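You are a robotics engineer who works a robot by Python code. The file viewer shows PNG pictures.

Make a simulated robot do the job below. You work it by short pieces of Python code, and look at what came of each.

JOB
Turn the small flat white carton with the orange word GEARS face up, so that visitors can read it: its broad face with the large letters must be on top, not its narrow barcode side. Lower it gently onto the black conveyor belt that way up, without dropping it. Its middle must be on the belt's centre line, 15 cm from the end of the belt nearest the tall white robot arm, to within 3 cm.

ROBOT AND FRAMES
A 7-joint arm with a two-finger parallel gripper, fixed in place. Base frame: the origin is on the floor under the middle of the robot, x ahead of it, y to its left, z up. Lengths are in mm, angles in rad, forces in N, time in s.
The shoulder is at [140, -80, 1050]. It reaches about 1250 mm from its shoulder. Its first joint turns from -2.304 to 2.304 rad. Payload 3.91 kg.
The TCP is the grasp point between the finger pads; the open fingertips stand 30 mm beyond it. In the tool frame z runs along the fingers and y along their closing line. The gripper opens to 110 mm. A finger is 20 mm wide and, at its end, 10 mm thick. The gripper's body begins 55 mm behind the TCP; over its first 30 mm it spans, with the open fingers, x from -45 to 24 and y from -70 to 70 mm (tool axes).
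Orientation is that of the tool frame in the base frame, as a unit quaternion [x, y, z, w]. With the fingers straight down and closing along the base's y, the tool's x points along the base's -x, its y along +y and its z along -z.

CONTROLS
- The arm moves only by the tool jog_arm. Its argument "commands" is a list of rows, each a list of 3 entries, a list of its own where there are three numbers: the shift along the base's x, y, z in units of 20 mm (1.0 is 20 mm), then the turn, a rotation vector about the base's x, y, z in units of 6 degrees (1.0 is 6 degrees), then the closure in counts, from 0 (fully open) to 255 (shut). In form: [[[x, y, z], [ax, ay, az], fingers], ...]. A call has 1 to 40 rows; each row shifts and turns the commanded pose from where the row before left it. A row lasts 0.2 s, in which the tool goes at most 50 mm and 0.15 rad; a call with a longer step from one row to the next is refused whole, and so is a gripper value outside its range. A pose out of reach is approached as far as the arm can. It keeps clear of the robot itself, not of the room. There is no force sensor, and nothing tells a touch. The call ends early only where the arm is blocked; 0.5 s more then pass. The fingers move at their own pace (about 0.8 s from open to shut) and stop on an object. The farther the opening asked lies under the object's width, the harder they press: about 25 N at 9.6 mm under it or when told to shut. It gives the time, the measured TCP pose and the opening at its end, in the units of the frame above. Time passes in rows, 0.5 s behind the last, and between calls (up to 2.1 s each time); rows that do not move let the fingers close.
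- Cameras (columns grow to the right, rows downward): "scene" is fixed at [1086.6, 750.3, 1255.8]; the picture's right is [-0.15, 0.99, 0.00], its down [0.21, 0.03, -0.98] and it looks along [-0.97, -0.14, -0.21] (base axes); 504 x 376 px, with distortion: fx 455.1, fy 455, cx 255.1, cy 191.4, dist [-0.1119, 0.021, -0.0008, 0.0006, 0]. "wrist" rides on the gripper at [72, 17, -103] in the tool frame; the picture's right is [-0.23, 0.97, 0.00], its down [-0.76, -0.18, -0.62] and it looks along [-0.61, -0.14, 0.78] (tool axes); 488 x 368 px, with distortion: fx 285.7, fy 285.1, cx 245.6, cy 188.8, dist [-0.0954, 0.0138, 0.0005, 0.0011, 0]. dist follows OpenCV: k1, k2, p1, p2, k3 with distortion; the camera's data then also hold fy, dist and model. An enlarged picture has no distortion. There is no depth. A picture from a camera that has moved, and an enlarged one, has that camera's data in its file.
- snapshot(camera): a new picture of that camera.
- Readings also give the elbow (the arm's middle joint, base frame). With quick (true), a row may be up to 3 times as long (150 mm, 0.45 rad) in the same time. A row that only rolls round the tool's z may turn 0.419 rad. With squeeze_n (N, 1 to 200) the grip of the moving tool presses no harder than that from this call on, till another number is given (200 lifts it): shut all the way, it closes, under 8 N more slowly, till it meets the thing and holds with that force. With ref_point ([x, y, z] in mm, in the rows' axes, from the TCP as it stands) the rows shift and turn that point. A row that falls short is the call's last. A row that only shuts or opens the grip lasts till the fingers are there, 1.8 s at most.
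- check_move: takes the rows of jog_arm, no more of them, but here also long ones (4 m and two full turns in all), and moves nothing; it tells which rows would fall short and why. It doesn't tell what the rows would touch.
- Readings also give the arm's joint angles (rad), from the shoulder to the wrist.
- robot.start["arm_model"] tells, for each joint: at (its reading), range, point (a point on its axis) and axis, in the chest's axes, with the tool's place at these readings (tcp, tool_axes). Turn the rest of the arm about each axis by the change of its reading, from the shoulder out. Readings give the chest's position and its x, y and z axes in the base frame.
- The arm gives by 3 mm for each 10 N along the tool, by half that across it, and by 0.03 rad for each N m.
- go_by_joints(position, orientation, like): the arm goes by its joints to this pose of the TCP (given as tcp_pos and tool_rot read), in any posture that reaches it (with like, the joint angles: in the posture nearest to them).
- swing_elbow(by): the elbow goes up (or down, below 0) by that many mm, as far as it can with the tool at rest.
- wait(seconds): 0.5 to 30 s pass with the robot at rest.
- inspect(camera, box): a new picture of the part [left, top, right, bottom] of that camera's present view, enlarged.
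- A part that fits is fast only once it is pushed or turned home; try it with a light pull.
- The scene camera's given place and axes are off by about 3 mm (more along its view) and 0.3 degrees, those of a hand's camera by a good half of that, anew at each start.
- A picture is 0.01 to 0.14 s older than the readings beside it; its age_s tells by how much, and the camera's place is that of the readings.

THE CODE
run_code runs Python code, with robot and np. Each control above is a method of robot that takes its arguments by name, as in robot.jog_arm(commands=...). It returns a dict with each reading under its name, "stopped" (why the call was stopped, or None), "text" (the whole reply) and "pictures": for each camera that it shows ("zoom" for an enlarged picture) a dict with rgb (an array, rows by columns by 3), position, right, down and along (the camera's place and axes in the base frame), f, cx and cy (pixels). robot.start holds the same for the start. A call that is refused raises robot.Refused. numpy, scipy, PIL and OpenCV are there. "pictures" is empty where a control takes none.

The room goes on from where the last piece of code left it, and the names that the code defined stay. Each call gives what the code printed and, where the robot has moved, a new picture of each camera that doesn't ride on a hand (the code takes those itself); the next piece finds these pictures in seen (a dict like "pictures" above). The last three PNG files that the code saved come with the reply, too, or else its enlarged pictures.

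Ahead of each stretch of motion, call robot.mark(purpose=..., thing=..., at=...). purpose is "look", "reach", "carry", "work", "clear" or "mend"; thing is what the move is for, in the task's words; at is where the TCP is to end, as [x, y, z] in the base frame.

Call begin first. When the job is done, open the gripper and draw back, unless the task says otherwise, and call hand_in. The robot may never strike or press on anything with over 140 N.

Request:
begin()

```text
The code runs in /workdir/runs/start0.
time: 0.0
tcp_pos: [232.5, 507.1, 1223.9]
tool_rot: [0.0, 1.0, 0.0, 0.0]
gripper_width: 110.0
joint angles: [-1.419, 0.134, -0.003, 1.831, 0.0, 1.176, 1.415]
elbow: [161.1, 35.3, 1576.7]
chest position: [139.7, 0.4, 1049.8]
chest axes: [[1.0, -0.0002, 0.0], [0.0002, 1.0, 0.0], [0.0, 0.0, 1.0]]
at 0 s; pictures: scene
```

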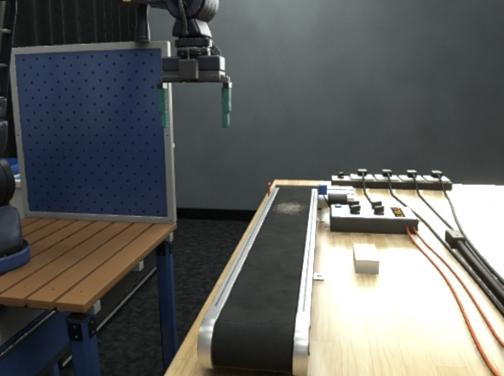

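```python
from PIL import Image
import cv2
print(robot.start.keys())
print(robot.start['text'])
print(robot.start['arm_model'])
for k,v in robot.start['pictures'].items():
    print(k,{a:b for a,b in v.items() if a!='rgb'})
s=robot.snapshot(camera='scene')
w=robot.snapshot(camera='wrist')
print(w['text'])
print({a:b for a,b in w['pictures']['wrist'].items() if a!='rgb'})
Image.fromarray(s['pictures']['scene']['rgb']).resize((1512,1128),Image.LANCZOS).save('scene.png')
Image.fromarray(w['pictures']['wrist']['rgb']).resize((976,736),Image.LANCZOS).save('wrist.png')
z=robot.inspect(camera='scene',box=[326,225,410,288])
print(z['text'])
print({a:b for a,b in z['pictures']['zoom'].items() if a!='rgb'})
Image.fromarray(z['pictures']['zoom']['rgb']).save('z.png')
```

```text
dict_keys(['stopped', 'text', 'time', 'tcp_pos', 'tool_rot', 'gripper_width', 'joint angles', 'elbow', 'chest position', 'chest axes', 'pictures', 'arm_model'])
time: 0.0
tcp_pos: [232.5, 507.1, 1223.9]
tool_rot: [0.0, 1.0, 0.0, 0.0]
gripper_width: 110.0
joint angles: [-1.419, 0.134, -0.003, 1.831, 0.0, 1.176, 1.415]
elbow: [161.1, 35.3, 1576.7]
chest position: [139.7, 0.4, 1049.8]
chest axes: [[1.0, -0.0002, 0.0], [0.0002, 1.0, 0.0], [0.0, 0.0, 1.0]]
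{'at': [-1.41895, 0.13404, -0.00332, 1.83155, 0.00035, 1.17583, 1.41564], 'range': [[-2.25147, 2.25147], [-1.46608, 2.05949], [-2.56563, 2.56563], [0.03491, 2.56563], [-2.86234, 2.86234], [-2.00713, 2.00713], [-3.00197, 3.00197]], 'point': [[0.0, -80.0, -169.8], [0.0, -80.0, 0.2], [3.3, -58.6, 161.0], [17.7, 35.1, 530.2], [43.2, 197.7, 509.8], [91.7, 507.2, 379.2], [91.7, 507.2, 309.2]], 'axis': [[0.0, 0.0, -1.0], [-0.9885, 0.1513, 0.0], [0.0202, 0.1321, 0.991], [-0.988, 0.1546, -0.0005], [0.1428, 0.9119, -0.3847], [-0.988, 0.1547, -0.0001], [0.0001, 0.0, -1.0]], 'slides': [False, False, False, False, False, False, False], 'tcp': [91.7, 507.2, 174.2], 'tool_axes': [[-1.0, 0.0002, -0.0001], [0.0002, 1.0, 0.0], [0.0001, 0.0, -1.0]]}
scene {'position': array([1086.6,  750.3, 1255.8]), 'right': array([-0.1456,  0.9893,  0.    ]), 'down': array([ 0.2095,  0.0308, -0.9773]), 'along': array([-0.9669, -0.1423, -0.2118]), 'f': 455.1, 'cx': 255.1, 'cy': 191.4, 'fy': 455.0, 'dist': array([-0.1119,  0.021 , -0.0008,  0.0006,  0.    ]), 'model': 'radial', 'age_s': 0.042}
wrist {'position': array([ 159.4,  523.8, 1326.7]), 'right': array([ 2.283e-01,  9.736e-01, -8.000e-04]), 'down': array([ 0.7615, -0.1781,  0.6231]), 'along': array([ 0.6066, -0.1429, -0.782 ]), 'f': 285.7, 'cx': 245.6, 'cy': 188.8, 'fy': 285.1, 'dist': array([-0.0954,  0.0138,  0.0005,  0.0011,  0.    ]), 'model': 'radial', 'age_s': 0.019}
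taken
{'position': array([ 159.4,  523.8, 1326.7]), 'right': array([ 2.283e-01,  9.736e-01, -8.000e-04]), 'down': array([ 0.7615, -0.1781,  0.6231]), 'along': array([ 0.6066, -0.1429, -0.782 ]), 'f': 285.7, 'cx': 245.6, 'cy': 188.8, 'fy': 285.1, 'dist': array([-0.0954,  0.0138,  0.0005,  0.0011,  0.    ]), 'model': 'radial', 'age_s': 0.019}
5.81 times; it has an f, cx and cy of its own
{'position': array([1086.6,  750.3, 1255.8]), 'right': array([-0.1456,  0.9893,  0.    ]), 'down': array([ 0.2095,  0.0308, -0.9773]), 'along': array([-0.9669, -0.1423, -0.2118]), 'f': 2646.2, 'cx': -413.5, 'cy': -196.3, 'age_s': 0.042}
at 0 s; pictures: scene.png, wrist.png, z.png
```

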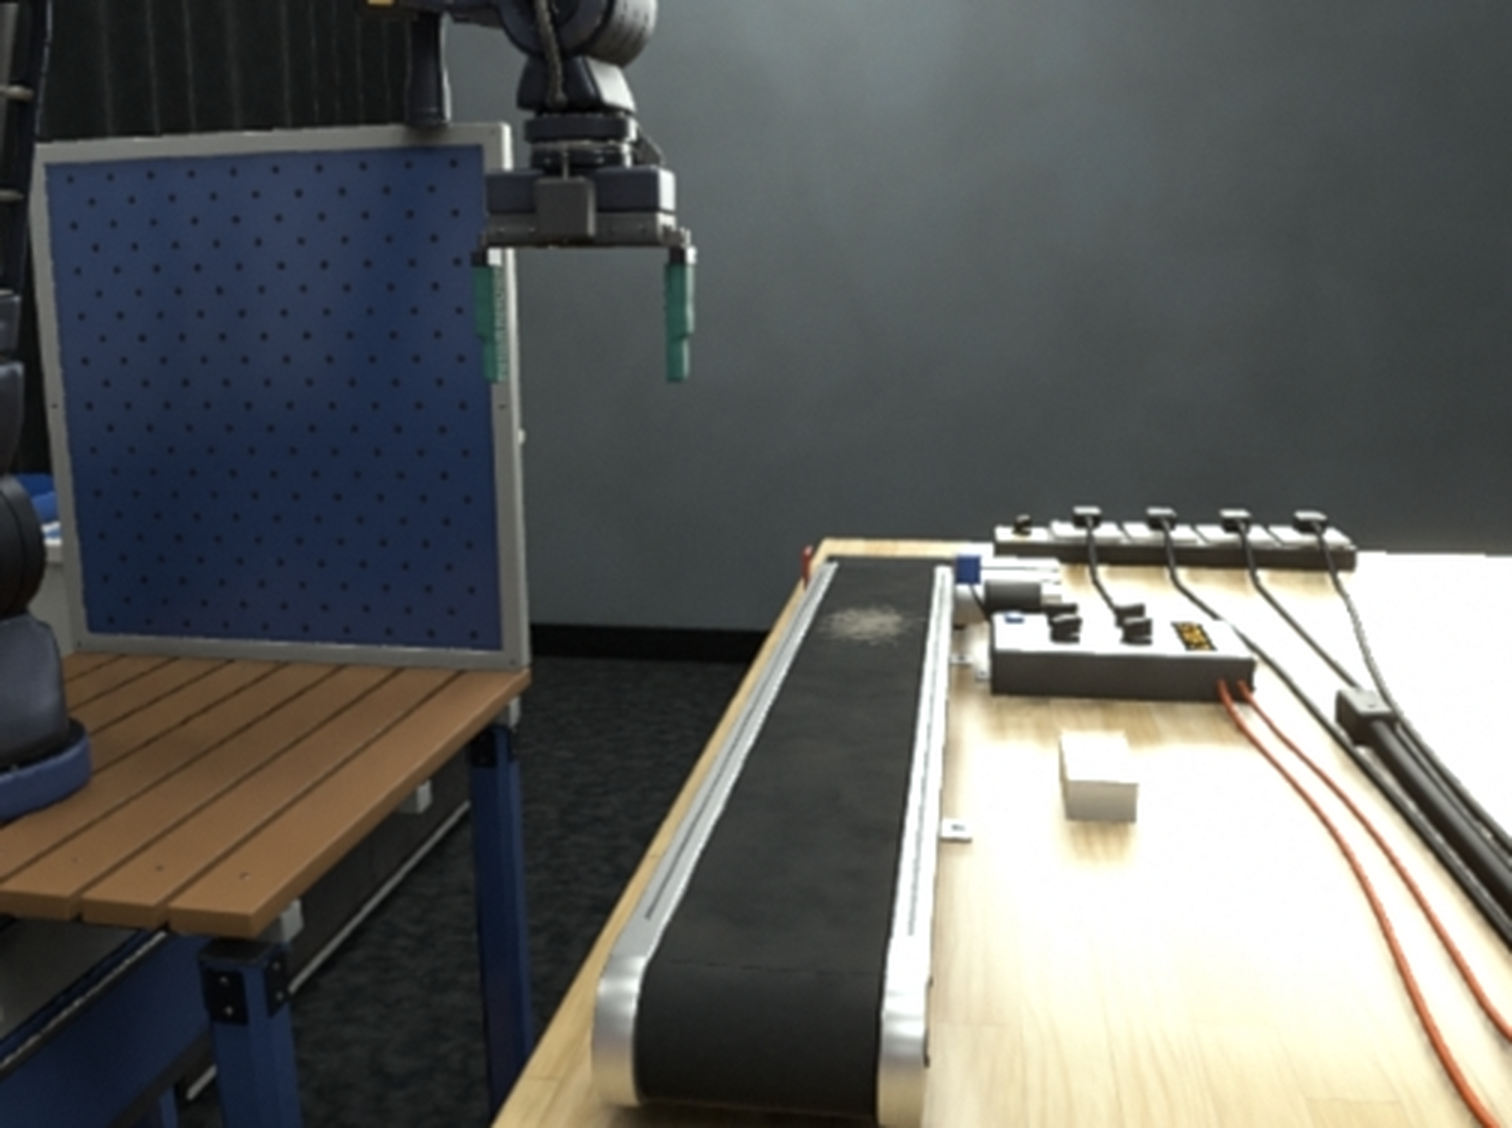

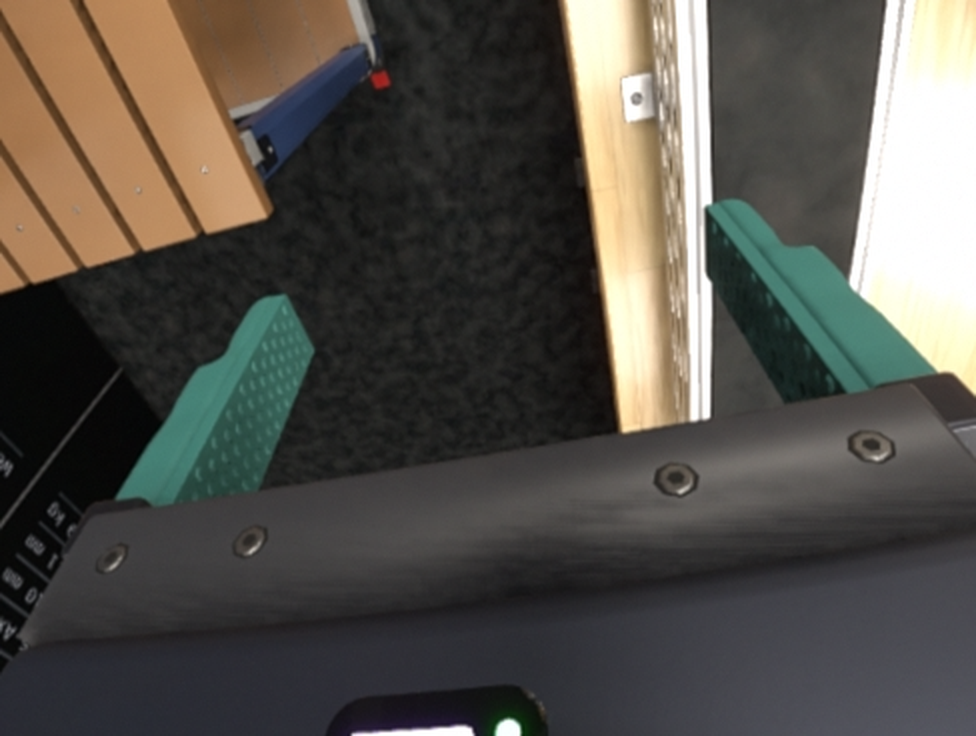

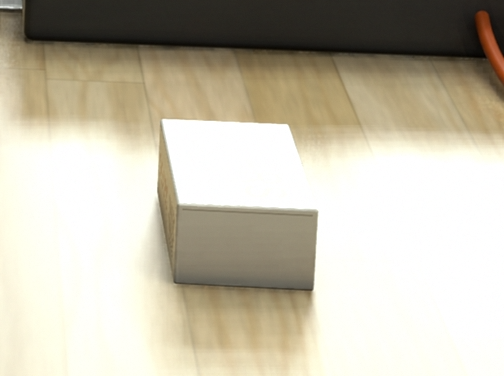

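```python
def zoom(cam,box,name,scale=2):
    z=robot.inspect(camera=cam,box=box)
    p=z['pictures']['zoom']
    im=Image.fromarray(p['rgb'])
    im.resize((im.width*scale,im.height*scale),Image.LANCZOS).save(name)
    return p
z1=zoom('scene',[346,238,388,280],'z1.png',3)
z2=zoom('scene',[250,160,420,260],'z2.png',3)
z3=zoom('scene',[170,270,340,376],'z3.png',3)
for z in (z1,z2,z3): print(z['rgb'].shape,z['f'],z['cx'],z['cy'])
```

```text
(376, 504, 3) 3985.1 -737.8 -411.0
(376, 504, 3) 1326.7 14.9 132.7
(376, 504, 3) 1318.2 252.4 -200.2
at 0 s; pictures: z1.png, z2.png, z3.png
```

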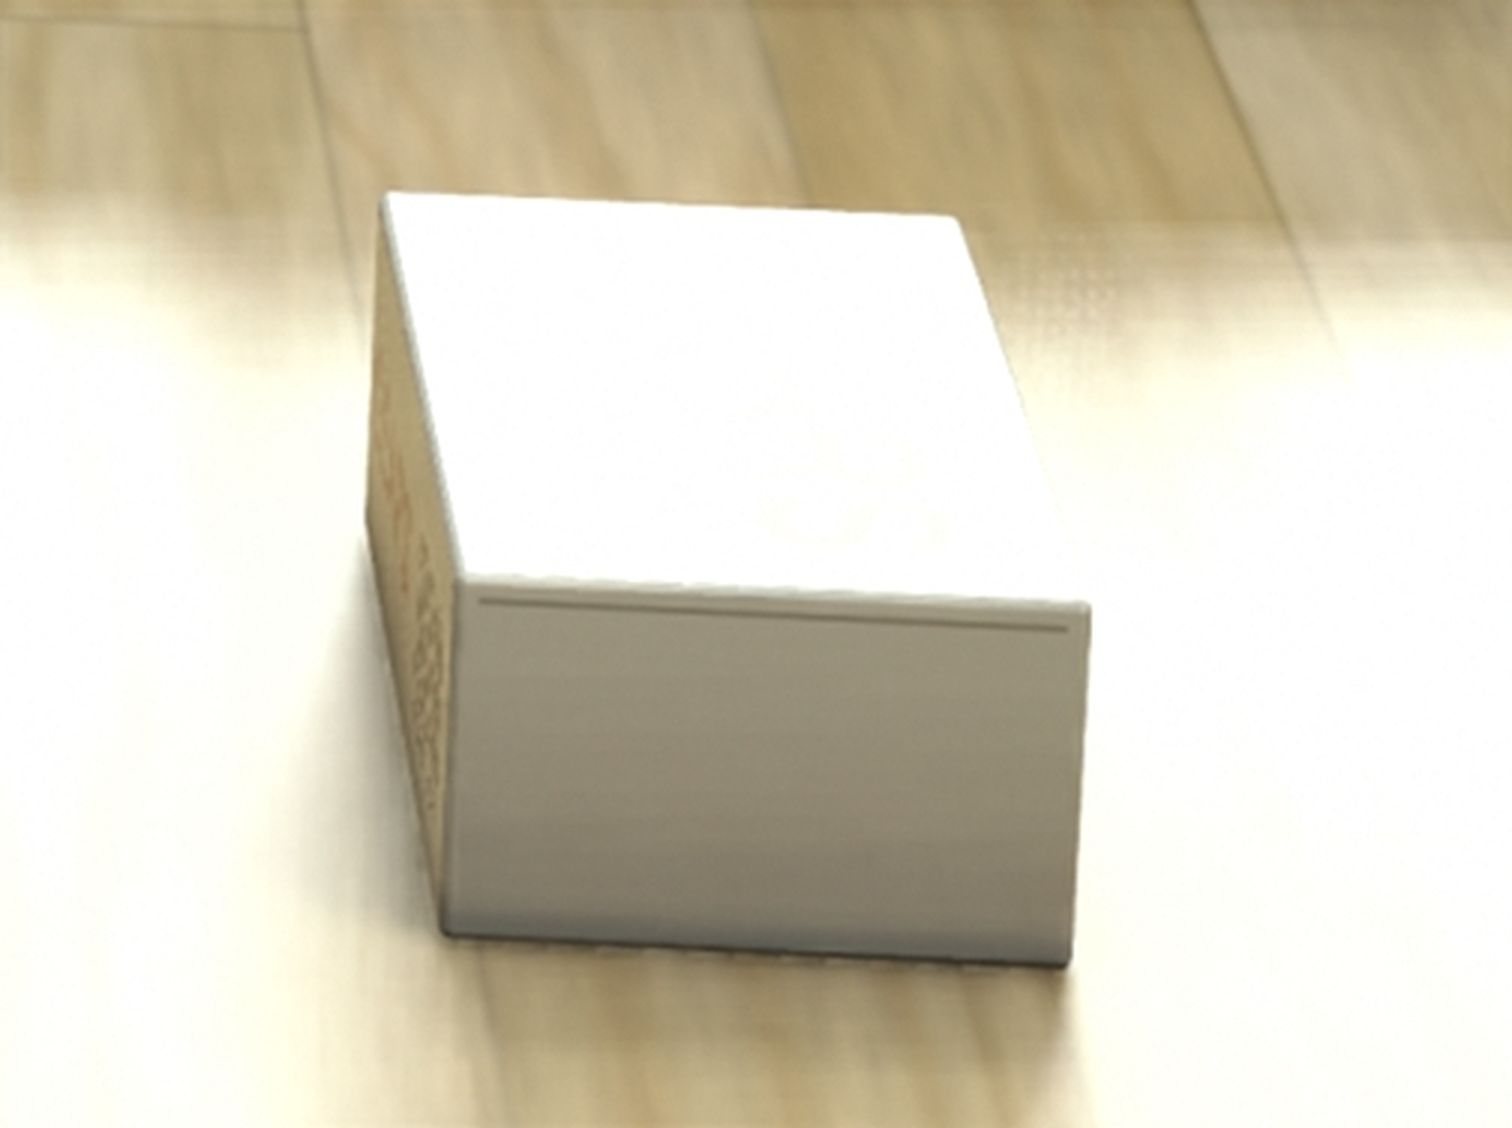

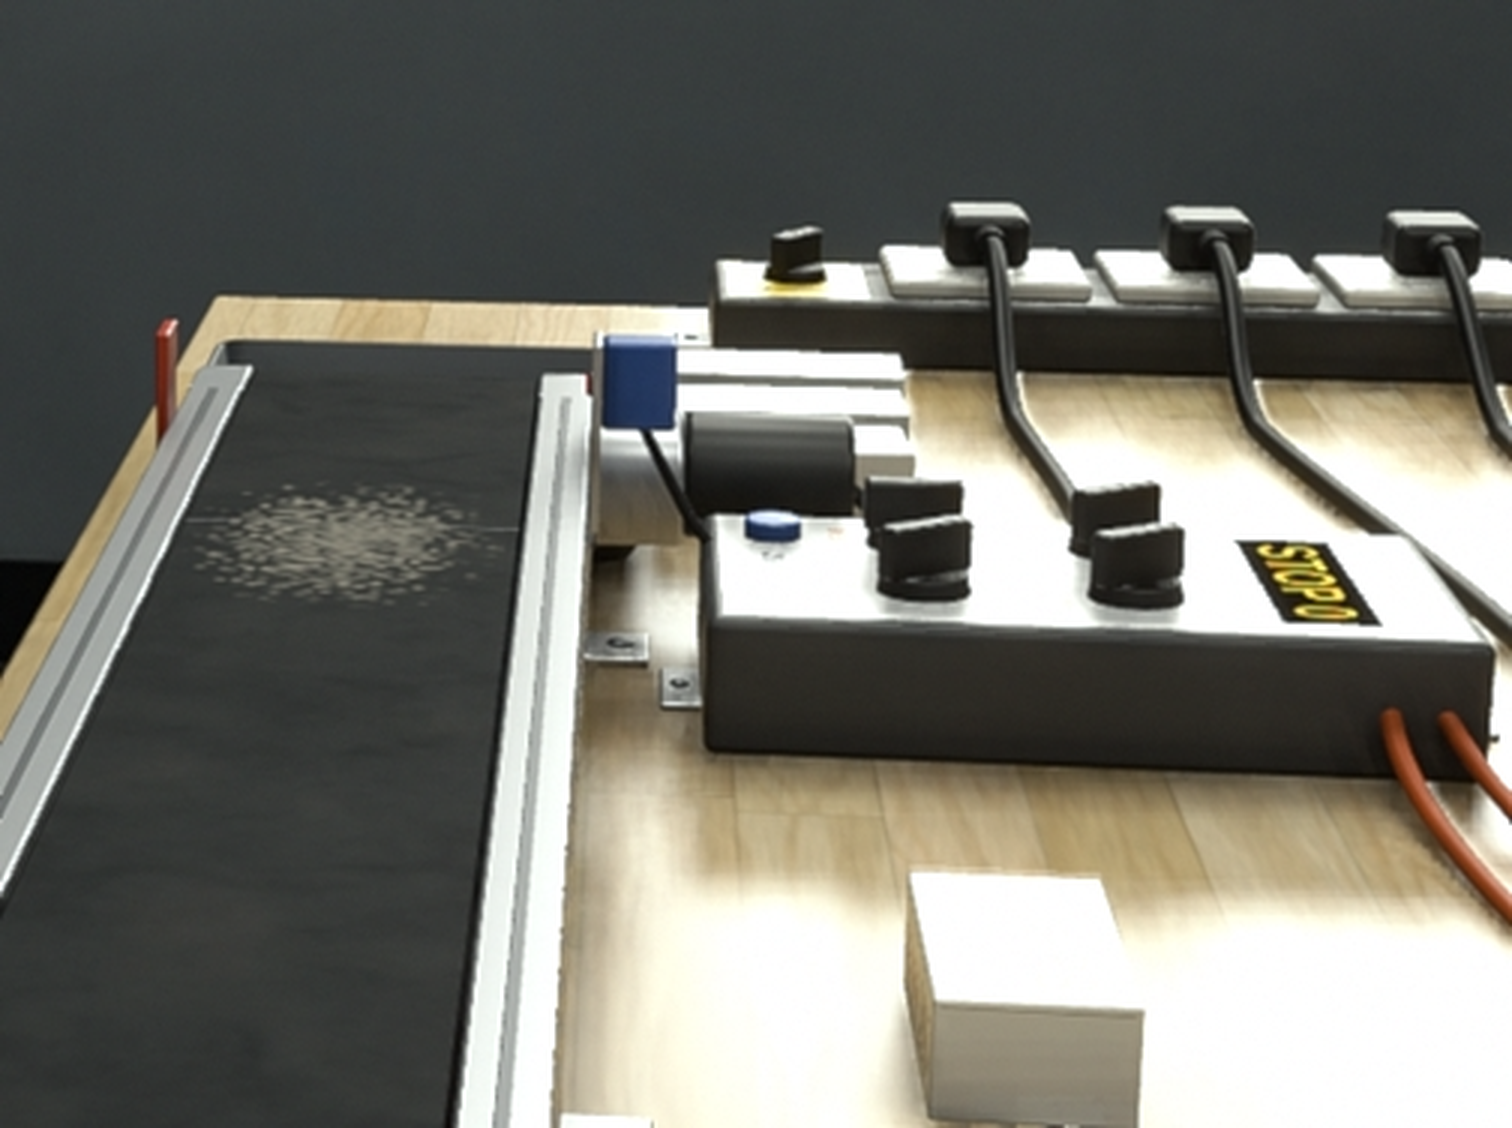

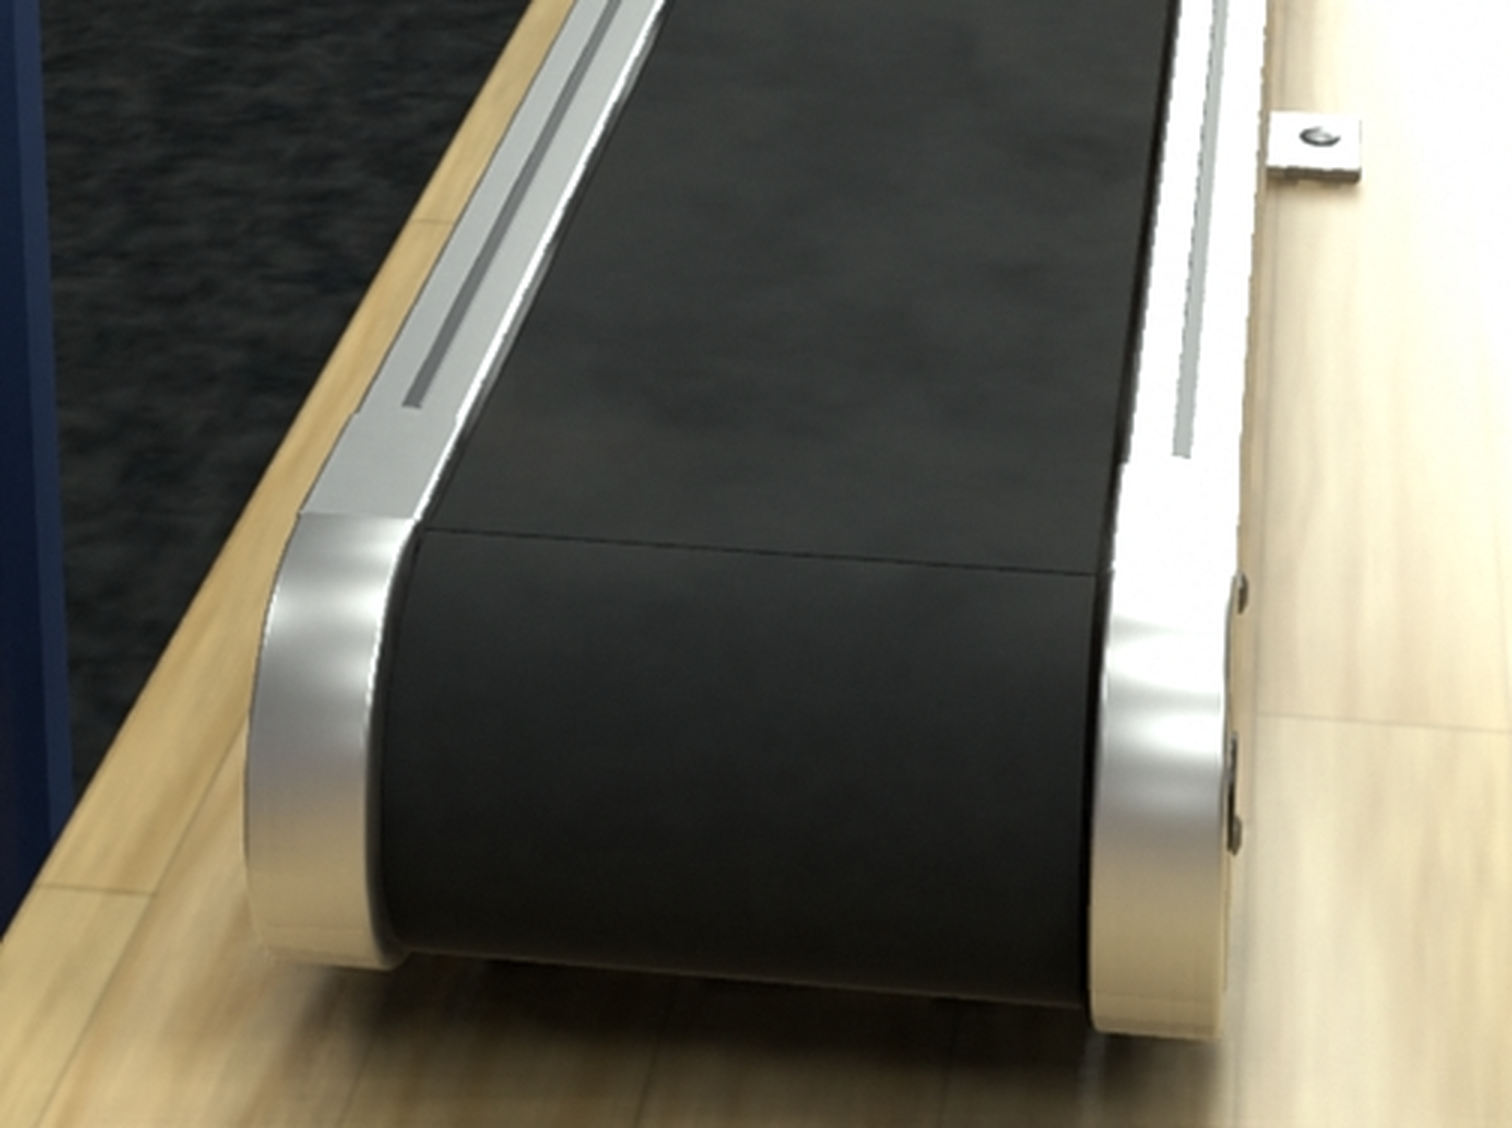

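```python
acc=[]
for i in range(6):
    acc.append(robot.inspect(camera='scene',box=[350,242,382,266])['pictures']['zoom']['rgb'].astype(float))
a=np.mean(acc,0)
print(np.std(acc,0).mean())
b=np.clip((a-240)/15*255,0,255).astype(np.uint8)
Image.fromarray(b).resize((1512,1128),Image.LANCZOS).save('e.png')
z=zoom('scene',[350,242,362,276],'z1.png',3)
zw=zoom('wrist',[280,0,488,200],'z2.png',3)
```

```text
0.5632115126442272
at 0 s; pictures: e.png, z1.png, z2.png
```

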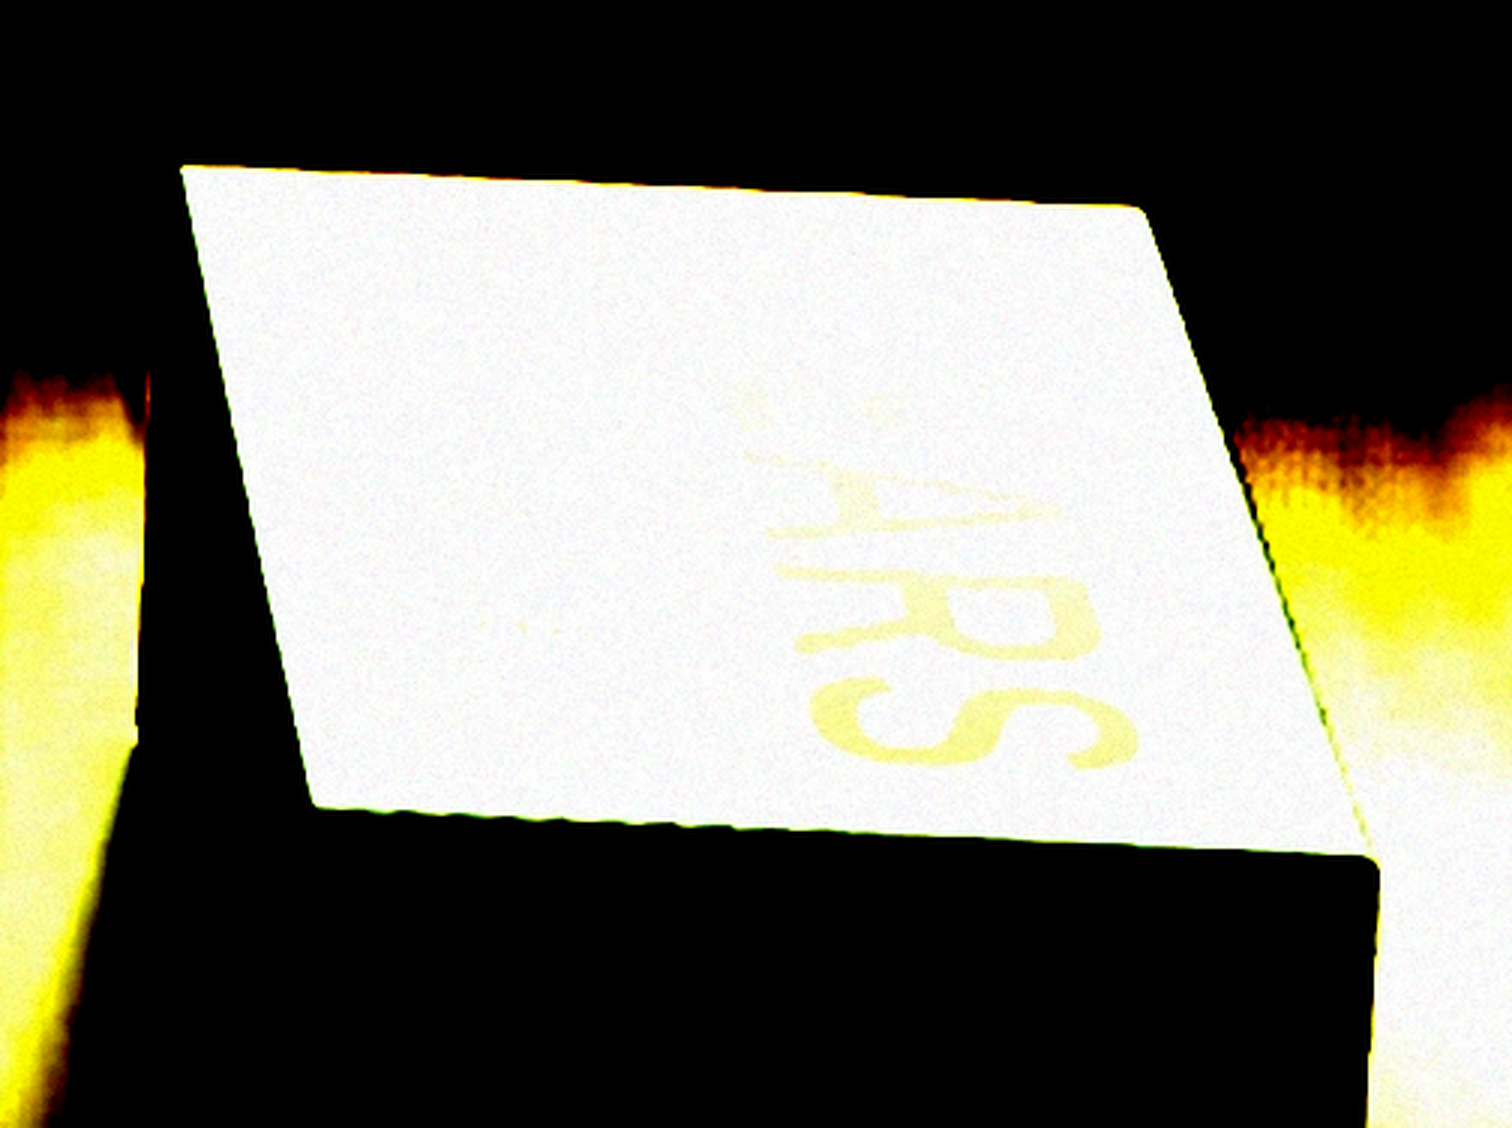

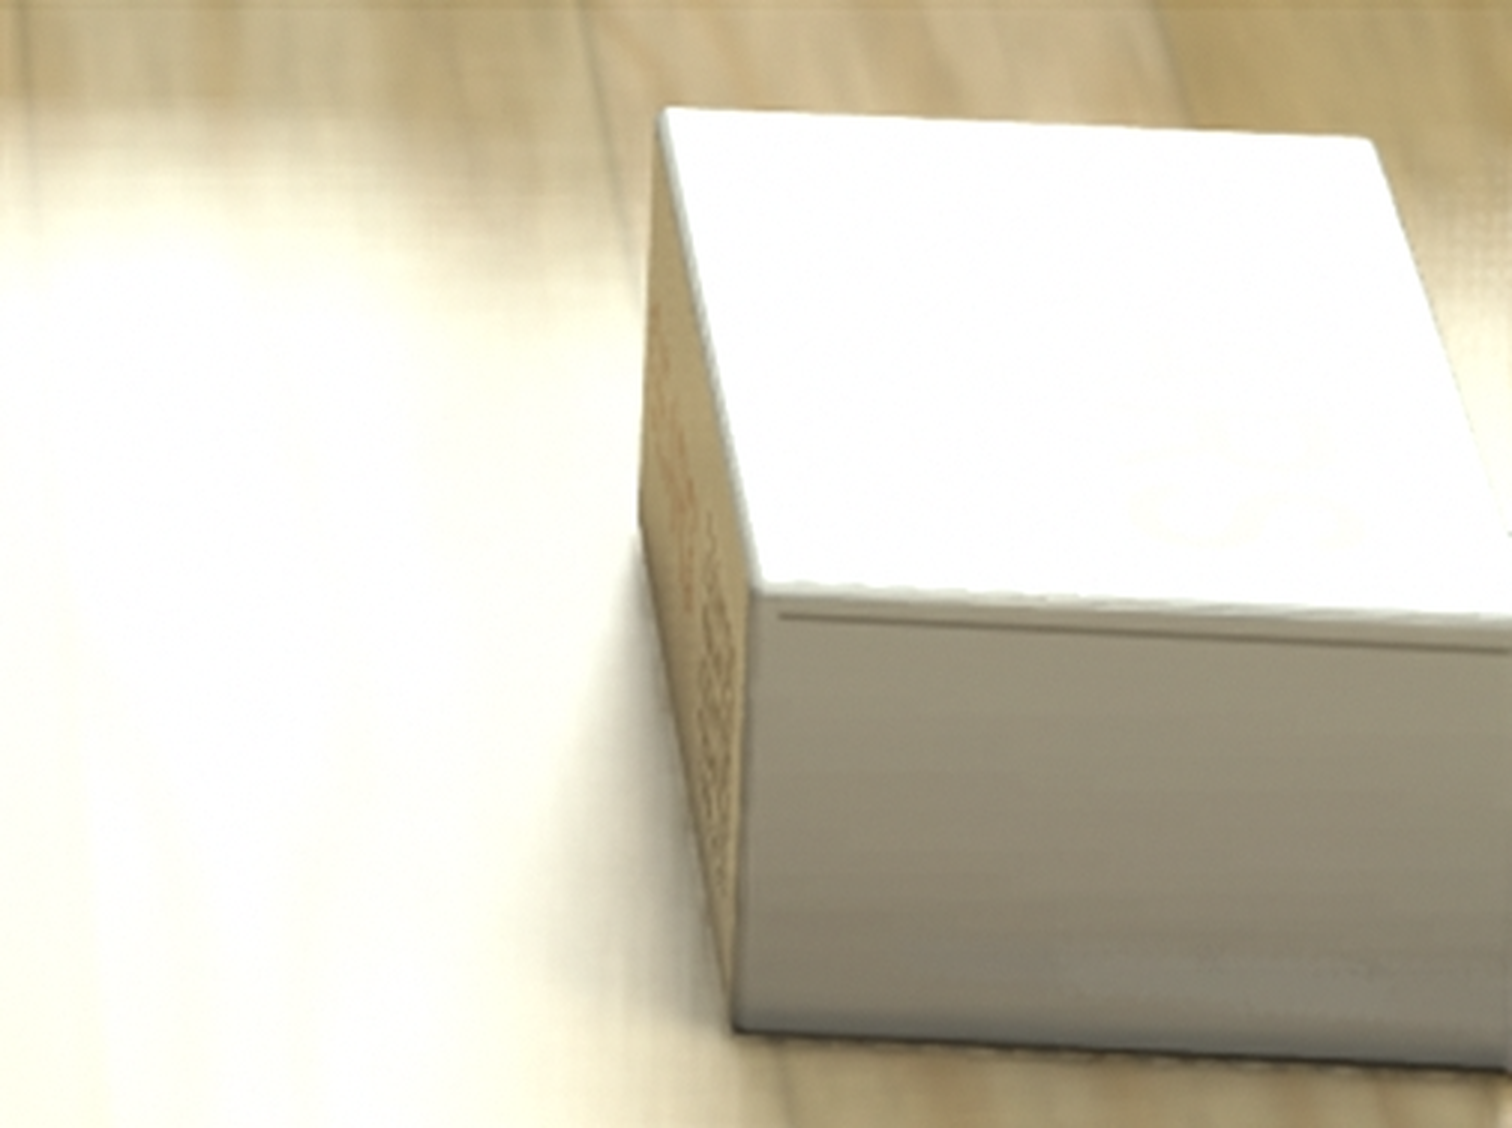

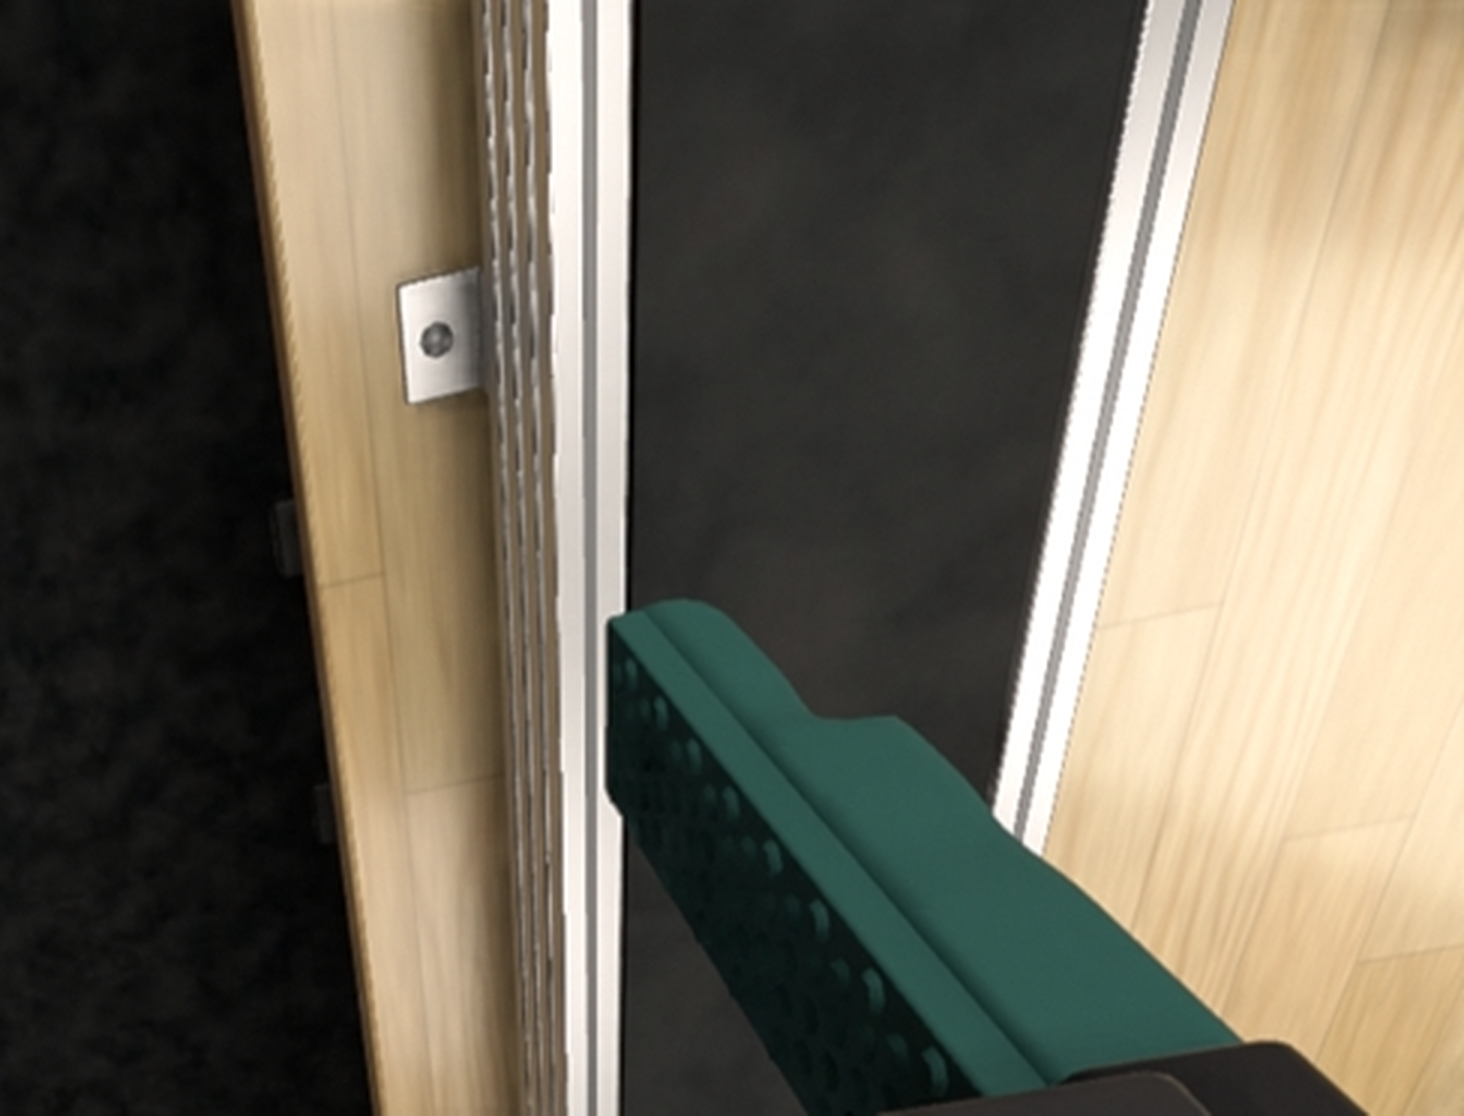

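```python
from scipy.spatial.transform import Rotation as Rot
def ray(p,u,v,s=1):
    u=(u+0.5)/s-0.5; v=(v+0.5)/s-0.5
    if 'dist' in p:
        K=np.array([[p['f'],0,p['cx']],[0,p.get('fy',p['f']),p['cy']],[0,0,1]])
        x,y=cv2.undistortPoints(np.array([[[u,v]]],float),K,np.array(p['dist']))[0,0]
    else:
        x=(u-p['cx'])/p['f']; y=(v-p['cy'])/p['f']
    d=x*p['right']+y*p['down']+p['along']
    return np.array(p['position']),d/np.linalg.norm(d)
def onz(p,u,v,z,s=1):
    o,d=ray(p,u,v,s); return o+d*(z-o[2])/d[2]
def proj(p,P,s=1):
    P=np.atleast_2d(P)-p['position']
    c=np.stack([P@p['right'],P@p['down'],P@p['along']],1)
    K=np.array([[p['f'],0,p['cx']],[0,p.get('fy',p['f']),p['cy']],[0,0,1]])
    uv=cv2.projectPoints(c,np.zeros(3),np.zeros(3),K,np.array(p.get('dist',np.zeros(5))))[0][:,0]
    return (uv+0.5)*s-0.5
def plane(p,a,b,s):
    o,d1=ray(p,*a,s); _,d2=ray(p,*b,s); n=np.cross(d1,d2); n/=np.linalg.norm(n); return n,n@o
def line(pl1,pl2,xs):
    out=[]
    for x in xs:
        A=np.array([pl1[0],pl2[0],[1,0,0]]); out.append(np.linalg.solve(A,[pl1[1],pl2[1],x]))
    return np.round(out,1)
def tri(rs):
    A=np.zeros((3,3));b=np.zeros(3)
    for o,d in rs:
        M=np.eye(3)-np.outer(d,d);A+=M;b+=M@o
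    P=np.linalg.solve(A,b)
    return P,[np.linalg.norm(np.cross(P-o,d)) for o,d in rs]
# slots in the rails
print(line(plane(z3,(607,0),(412,405),3),plane(zw,(588,0),(594,900),3),[200,400,600]))
print(line(plane(z3,(1219,0),(1182,455),3),plane(zw,(1193,0),(1020,835),3),[200,400,600]))
print(line(plane(z3,(570,0),(0,940),3),plane(zw,(240,0),(375,1116),3),[200,400,600]))
print(line(plane(z3,(535,0),(0,940),3),plane(zw,(240,0),(375,1116),3),[200,400,600]))
```

```text
[[200.  617.9 988.6]
 [400.  619.  986.3]
 [600.  620.1 983.9]]
[[200.  732.8 984.3]
 [400.  733.5 983.4]
 [600.  734.3 982.5]]
[[200.  561.7 890.8]
 [400.  559.8 895.9]
 [600.  558.  901. ]]
[[200.  560.7 903. ]
 [400.  559.3 901.5]
 [600.  558.  900.1]]
at 0 s; pictures: none, as the robot has not moved
```

```python
z1=zoom('scene',[346,238,388,280],'z1.png',3)
for zt in (895,900,905):
    bl=onz(z1,442,935,zt,3); br=onz(z1,1070,967,zt,3); bf=onz(z1,365,520,zt,3)
    o,d=ray(z1,460,578,3); t=np.linalg.norm((bl-o)[:2])/np.linalg.norm(d[:2]); h=(o+d*t)[2]
    print(zt,np.round(bl,1),np.round(br,1),np.round(bf,1),round(h,1))
    print('  top',[np.round(onz(z1,*q,h,3),1) for q in [(460,578),(1091,603),(958,216),(385,191)]])
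print('seam',onz(z3,430,530,983,3),onz(z3,1095,575,983,3))
print('far',onz(z2,228,342,983,3),onz(z2,595,350,983,3))
print('foot',onz(z3,1318,135,903,3), onz(zw,436,339,903,3))
print('ctrl',onz(z2,705,750,900,3),onz(z2,1490,778,900,3))
sc=s['pictures']['scene']
for q in [(1225,690),(1330,830),(1400,960),(1490,1125),(1512,1040),(1360,740),(1512,950)]: print(onz(sc,*q,905,3))
```

```text
895 [194.9 827.2 895. ] [194.3 874.7 895. ] [103.3 827.  895. ] 924.3
  top [array([194.9, 827.2, 924.3]), array([193.3, 874.7, 924.3]), array([102.5, 874.6, 924.3]), array([103. , 827.4, 924.3])]
900 [207.3 826.2 900. ] [206.7 873.  900. ] [116.9 826.  900. ] 928.9
  top [array([207.3, 826.2, 928.9]), array([205.7, 873. , 928.9]), array([116.2, 872.9, 928.9]), array([116.6, 826.3, 928.9])]
905 [219.6 825.1 905. ] [219.1 871.2 905. ] [130.5 824.9 905. ] 933.5
  top [array([219.6, 825.1, 933.5]), array([218.1, 871.3, 933.5]), array([129.8, 871.1, 933.5]), array([130.3, 825.2, 933.5])]
seam [589.30893851 630.49877947 983.        ] [588.31592439 723.73258733 983.        ]
far [-260.40409843  615.91456587  983.        ] [-264.91792742  741.90735855  983.        ]
foot [235.77714286 753.40640048 903.        ] [267.91371256 601.18219451 903.        ]
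ctrl [-74.73034674 779.30745677 900.        ] [ -80.33520514 1006.64705251  900.        ]
[-100.10643952  984.497716    905.        ]
[216.94004751 997.98276295 905.        ]
[397.95370011 991.27089927 905.        ]
[549.52959559 986.80766612 905.        ]
[ 476.89838375 1022.29380635  905.        ]
[  26.09526546 1068.22167758  905.        ]
[ 381.17777303 1056.92431187  905.        ]
at 0 s; pictures: z1.png
```

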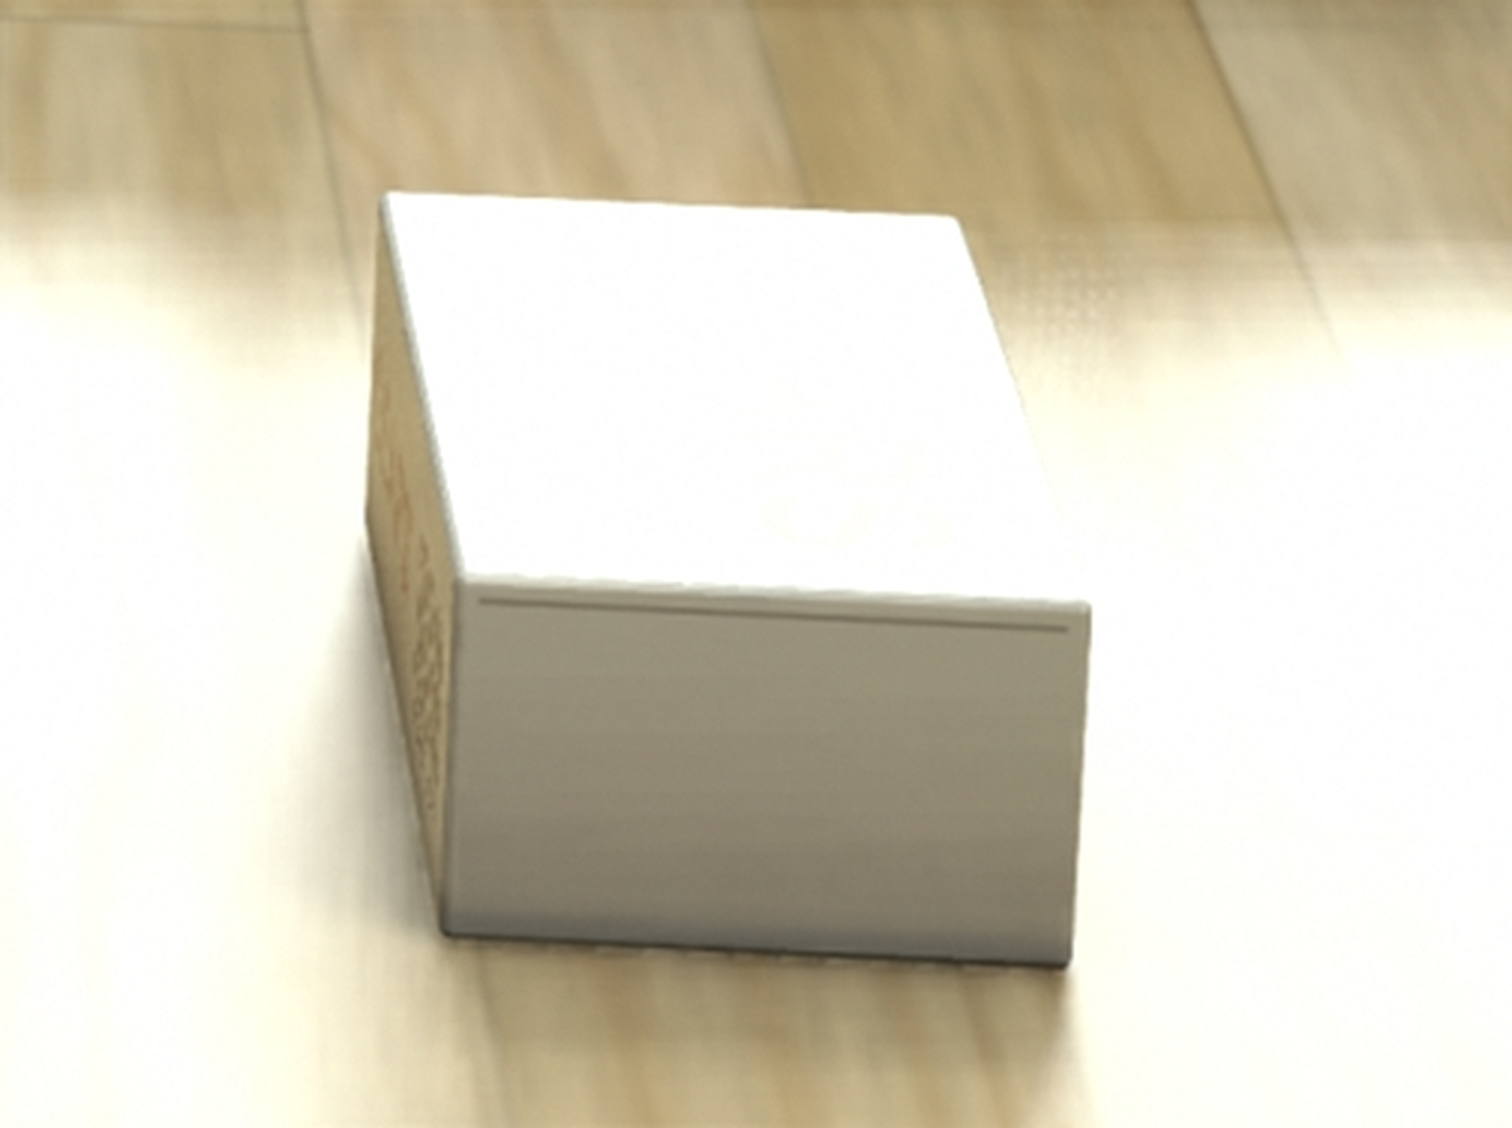

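```python
a=zoom('scene',[0,120,130,260],'z1.png',2)
b=zoom('scene',[380,160,504,376],'z2.png',2)
c=zoom('wrist',[0,150,160,368],'z3.png',2)
```

```text
at 0 s; pictures: z1.png, z2.png, z3.png
```

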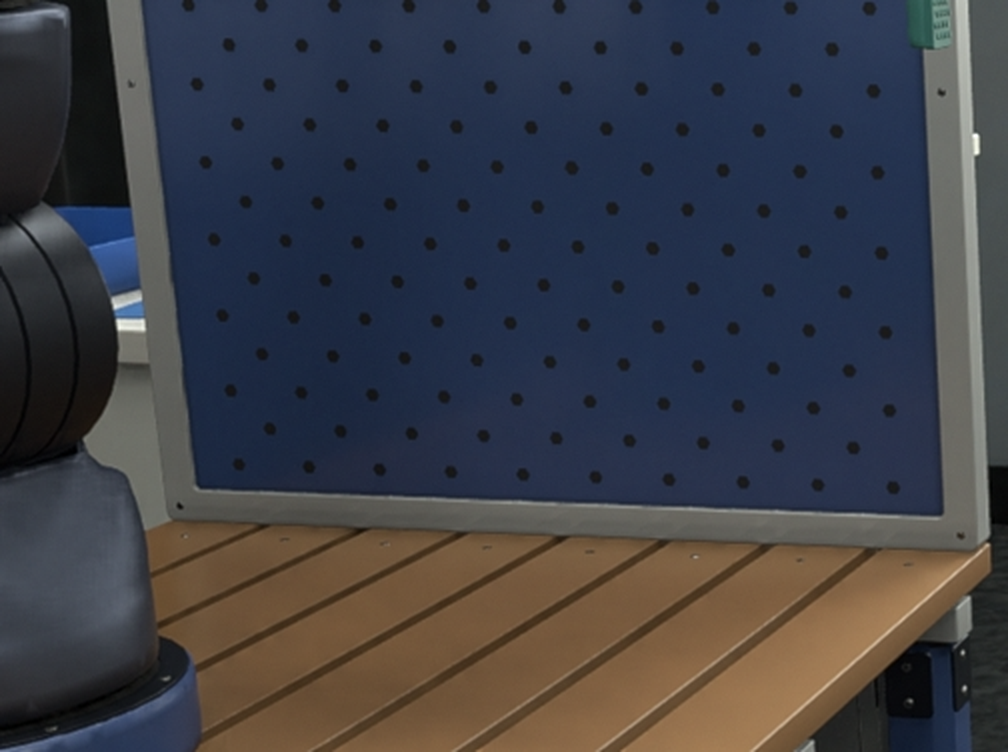

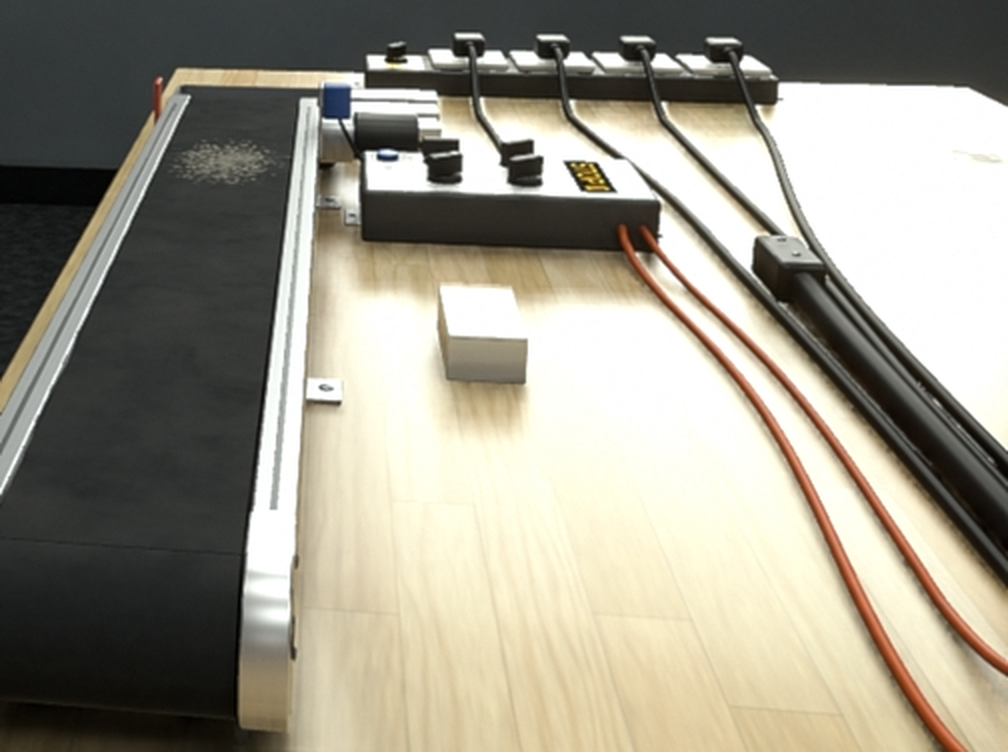

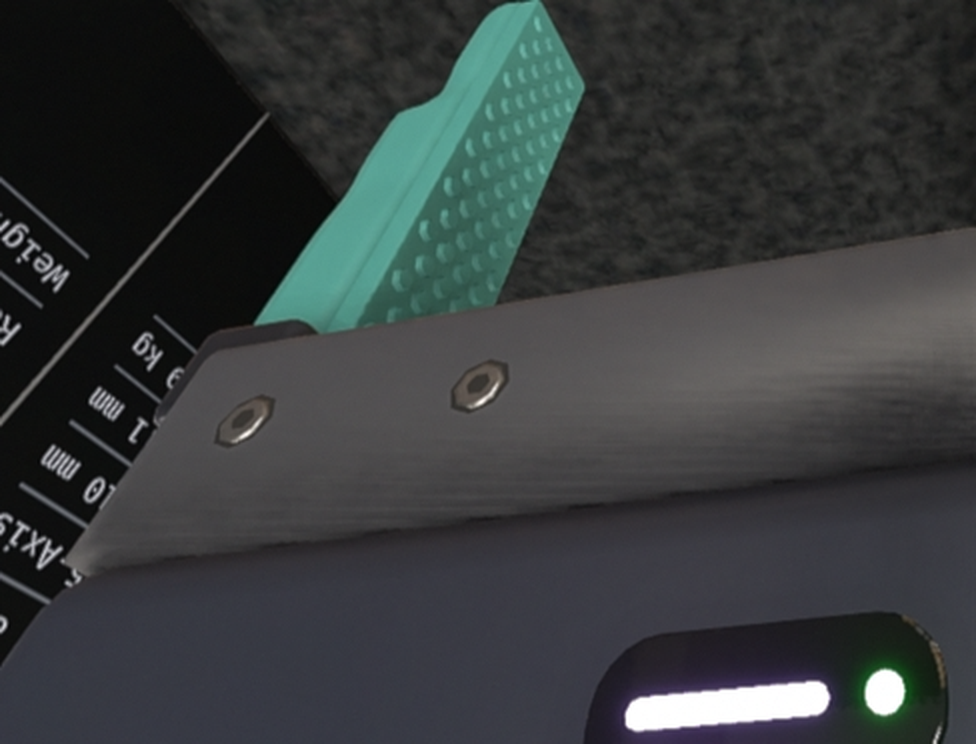

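```python
print('pegboard',onz(sc,525,670,880,3),onz(sc,75,652,880,3))
R0=Rot.from_quat([0,1,0,0])
def pitchR(deg,yaw=0): return Rot.from_euler('z',yaw,degrees=True)*Rot.from_euler('y',-deg,degrees=True)*R0
print(pitchR(30).apply([0,0,1]))
def make_rows(P,Rs,g):
    rows=[]
    for i in range(1,len(P)):
        rows.append([list(map(float,(P[i]-P[i-1])/20)),list(map(float,np.degrees((Rs[i]*Rs[i-1].inv()).as_rotvec())/6)),int(round(g[i]))])
    return rows
def bez(ctrl,t):
    c=[np.array(x,float) for x in ctrl]
    while len(c)>1: c=[(1-t)*a+t*b for a,b in zip(c[:-1],c[1:])]
    return c[0]
def ease(t): return 0.5-0.5*np.cos(np.pi*t)
def path(ctrl,Ra,Rb,ga,gb,n):
    T=np.linspace(0,1,400); B=np.array([bez(ctrl,t) for t in T])
    L=np.r_[0,np.cumsum(np.linalg.norm(np.diff(B,axis=0),axis=1))]
    S=ease(np.linspace(0,1,n+1))
    P=np.array([np.interp(S*L[-1],L,B[:,k]) for k in range(3)]).T
    rv=(Rb*Ra.inv()).as_rotvec()
    Rs=[Rot.from_rotvec(rv*x)*Ra for x in S]
    g=ga+(gb-ga)*S
    return make_rows(P,Rs,g),P
p0=np.array(robot.start['tcp_pos'],float)
p1=np.array([90,846,1130.])
rows,P=path([p0,[130,760,1215],p1],R0,pitchR(30),0,0,14)
print(np.round(P),max(np.linalg.norm(r[0])*20 for r in rows))
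print(robot.check_move(commands=rows)['text'])
```

```text
pegboard [-156.8008929  326.4704926  880.       ] [-142.25156373 -168.66274287  880.        ]
[ 0.5        0.        -0.8660254]
[[ 232.  507. 1224.]
 [ 231.  512. 1224.]
 [ 225.  525. 1223.]
 [ 217.  546. 1222.]
 [ 205.  574. 1220.]
 [ 191.  608. 1217.]
 [ 176.  645. 1211.]
 [ 160.  685. 1204.]
 [ 144.  723. 1195.]
 [ 128.  759. 1183.]
 [ 115.  790. 1169.]
 [ 104.  815. 1155.]
 [  96.  833. 1142.]
 [  92.  843. 1133.]
 [  90.  846. 1130.]] 42.950865224734315
every row is in reach
at 0 s; pictures: scene
```

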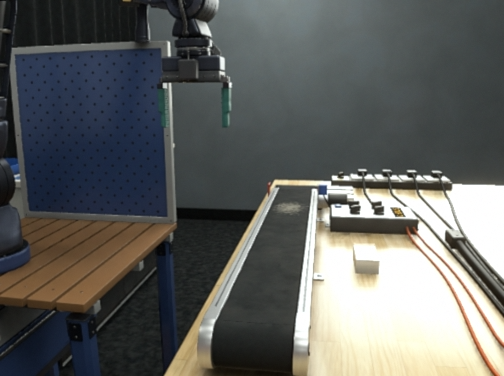

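```python
robot.mark(purpose='reach',thing='white GEARS carton',at=[90,846,1130])
r=robot.jog_arm(commands=rows)
print(r['text'])
w1=robot.snapshot(camera='wrist')['pictures']['wrist']
Image.fromarray(w1['rgb']).resize((1464,1104),Image.LANCZOS).save('wrist.png')
```

```text
time: 3.3
tcp_pos: [89.0, 845.3, 1129.6]
tool_rot: [-0.001, 0.966, 0.0, 0.259]
gripper_width: 110.0
joint angles: [-1.766, 0.864, -0.068, 0.915, -0.468, 1.459, 1.794]
elbow: [58.5, 352.5, 1365.8]
joints allow a turn about the tool's z of: [1.396, -5.061]
chest position: [139.7, 0.5, 1049.8]
chest axes: [[1.0, -0.0002, 0.0], [0.0002, 1.0, -0.0001], [0.0, 0.0001, 1.0]]
at 3 s; pictures: scene, wrist.png
```

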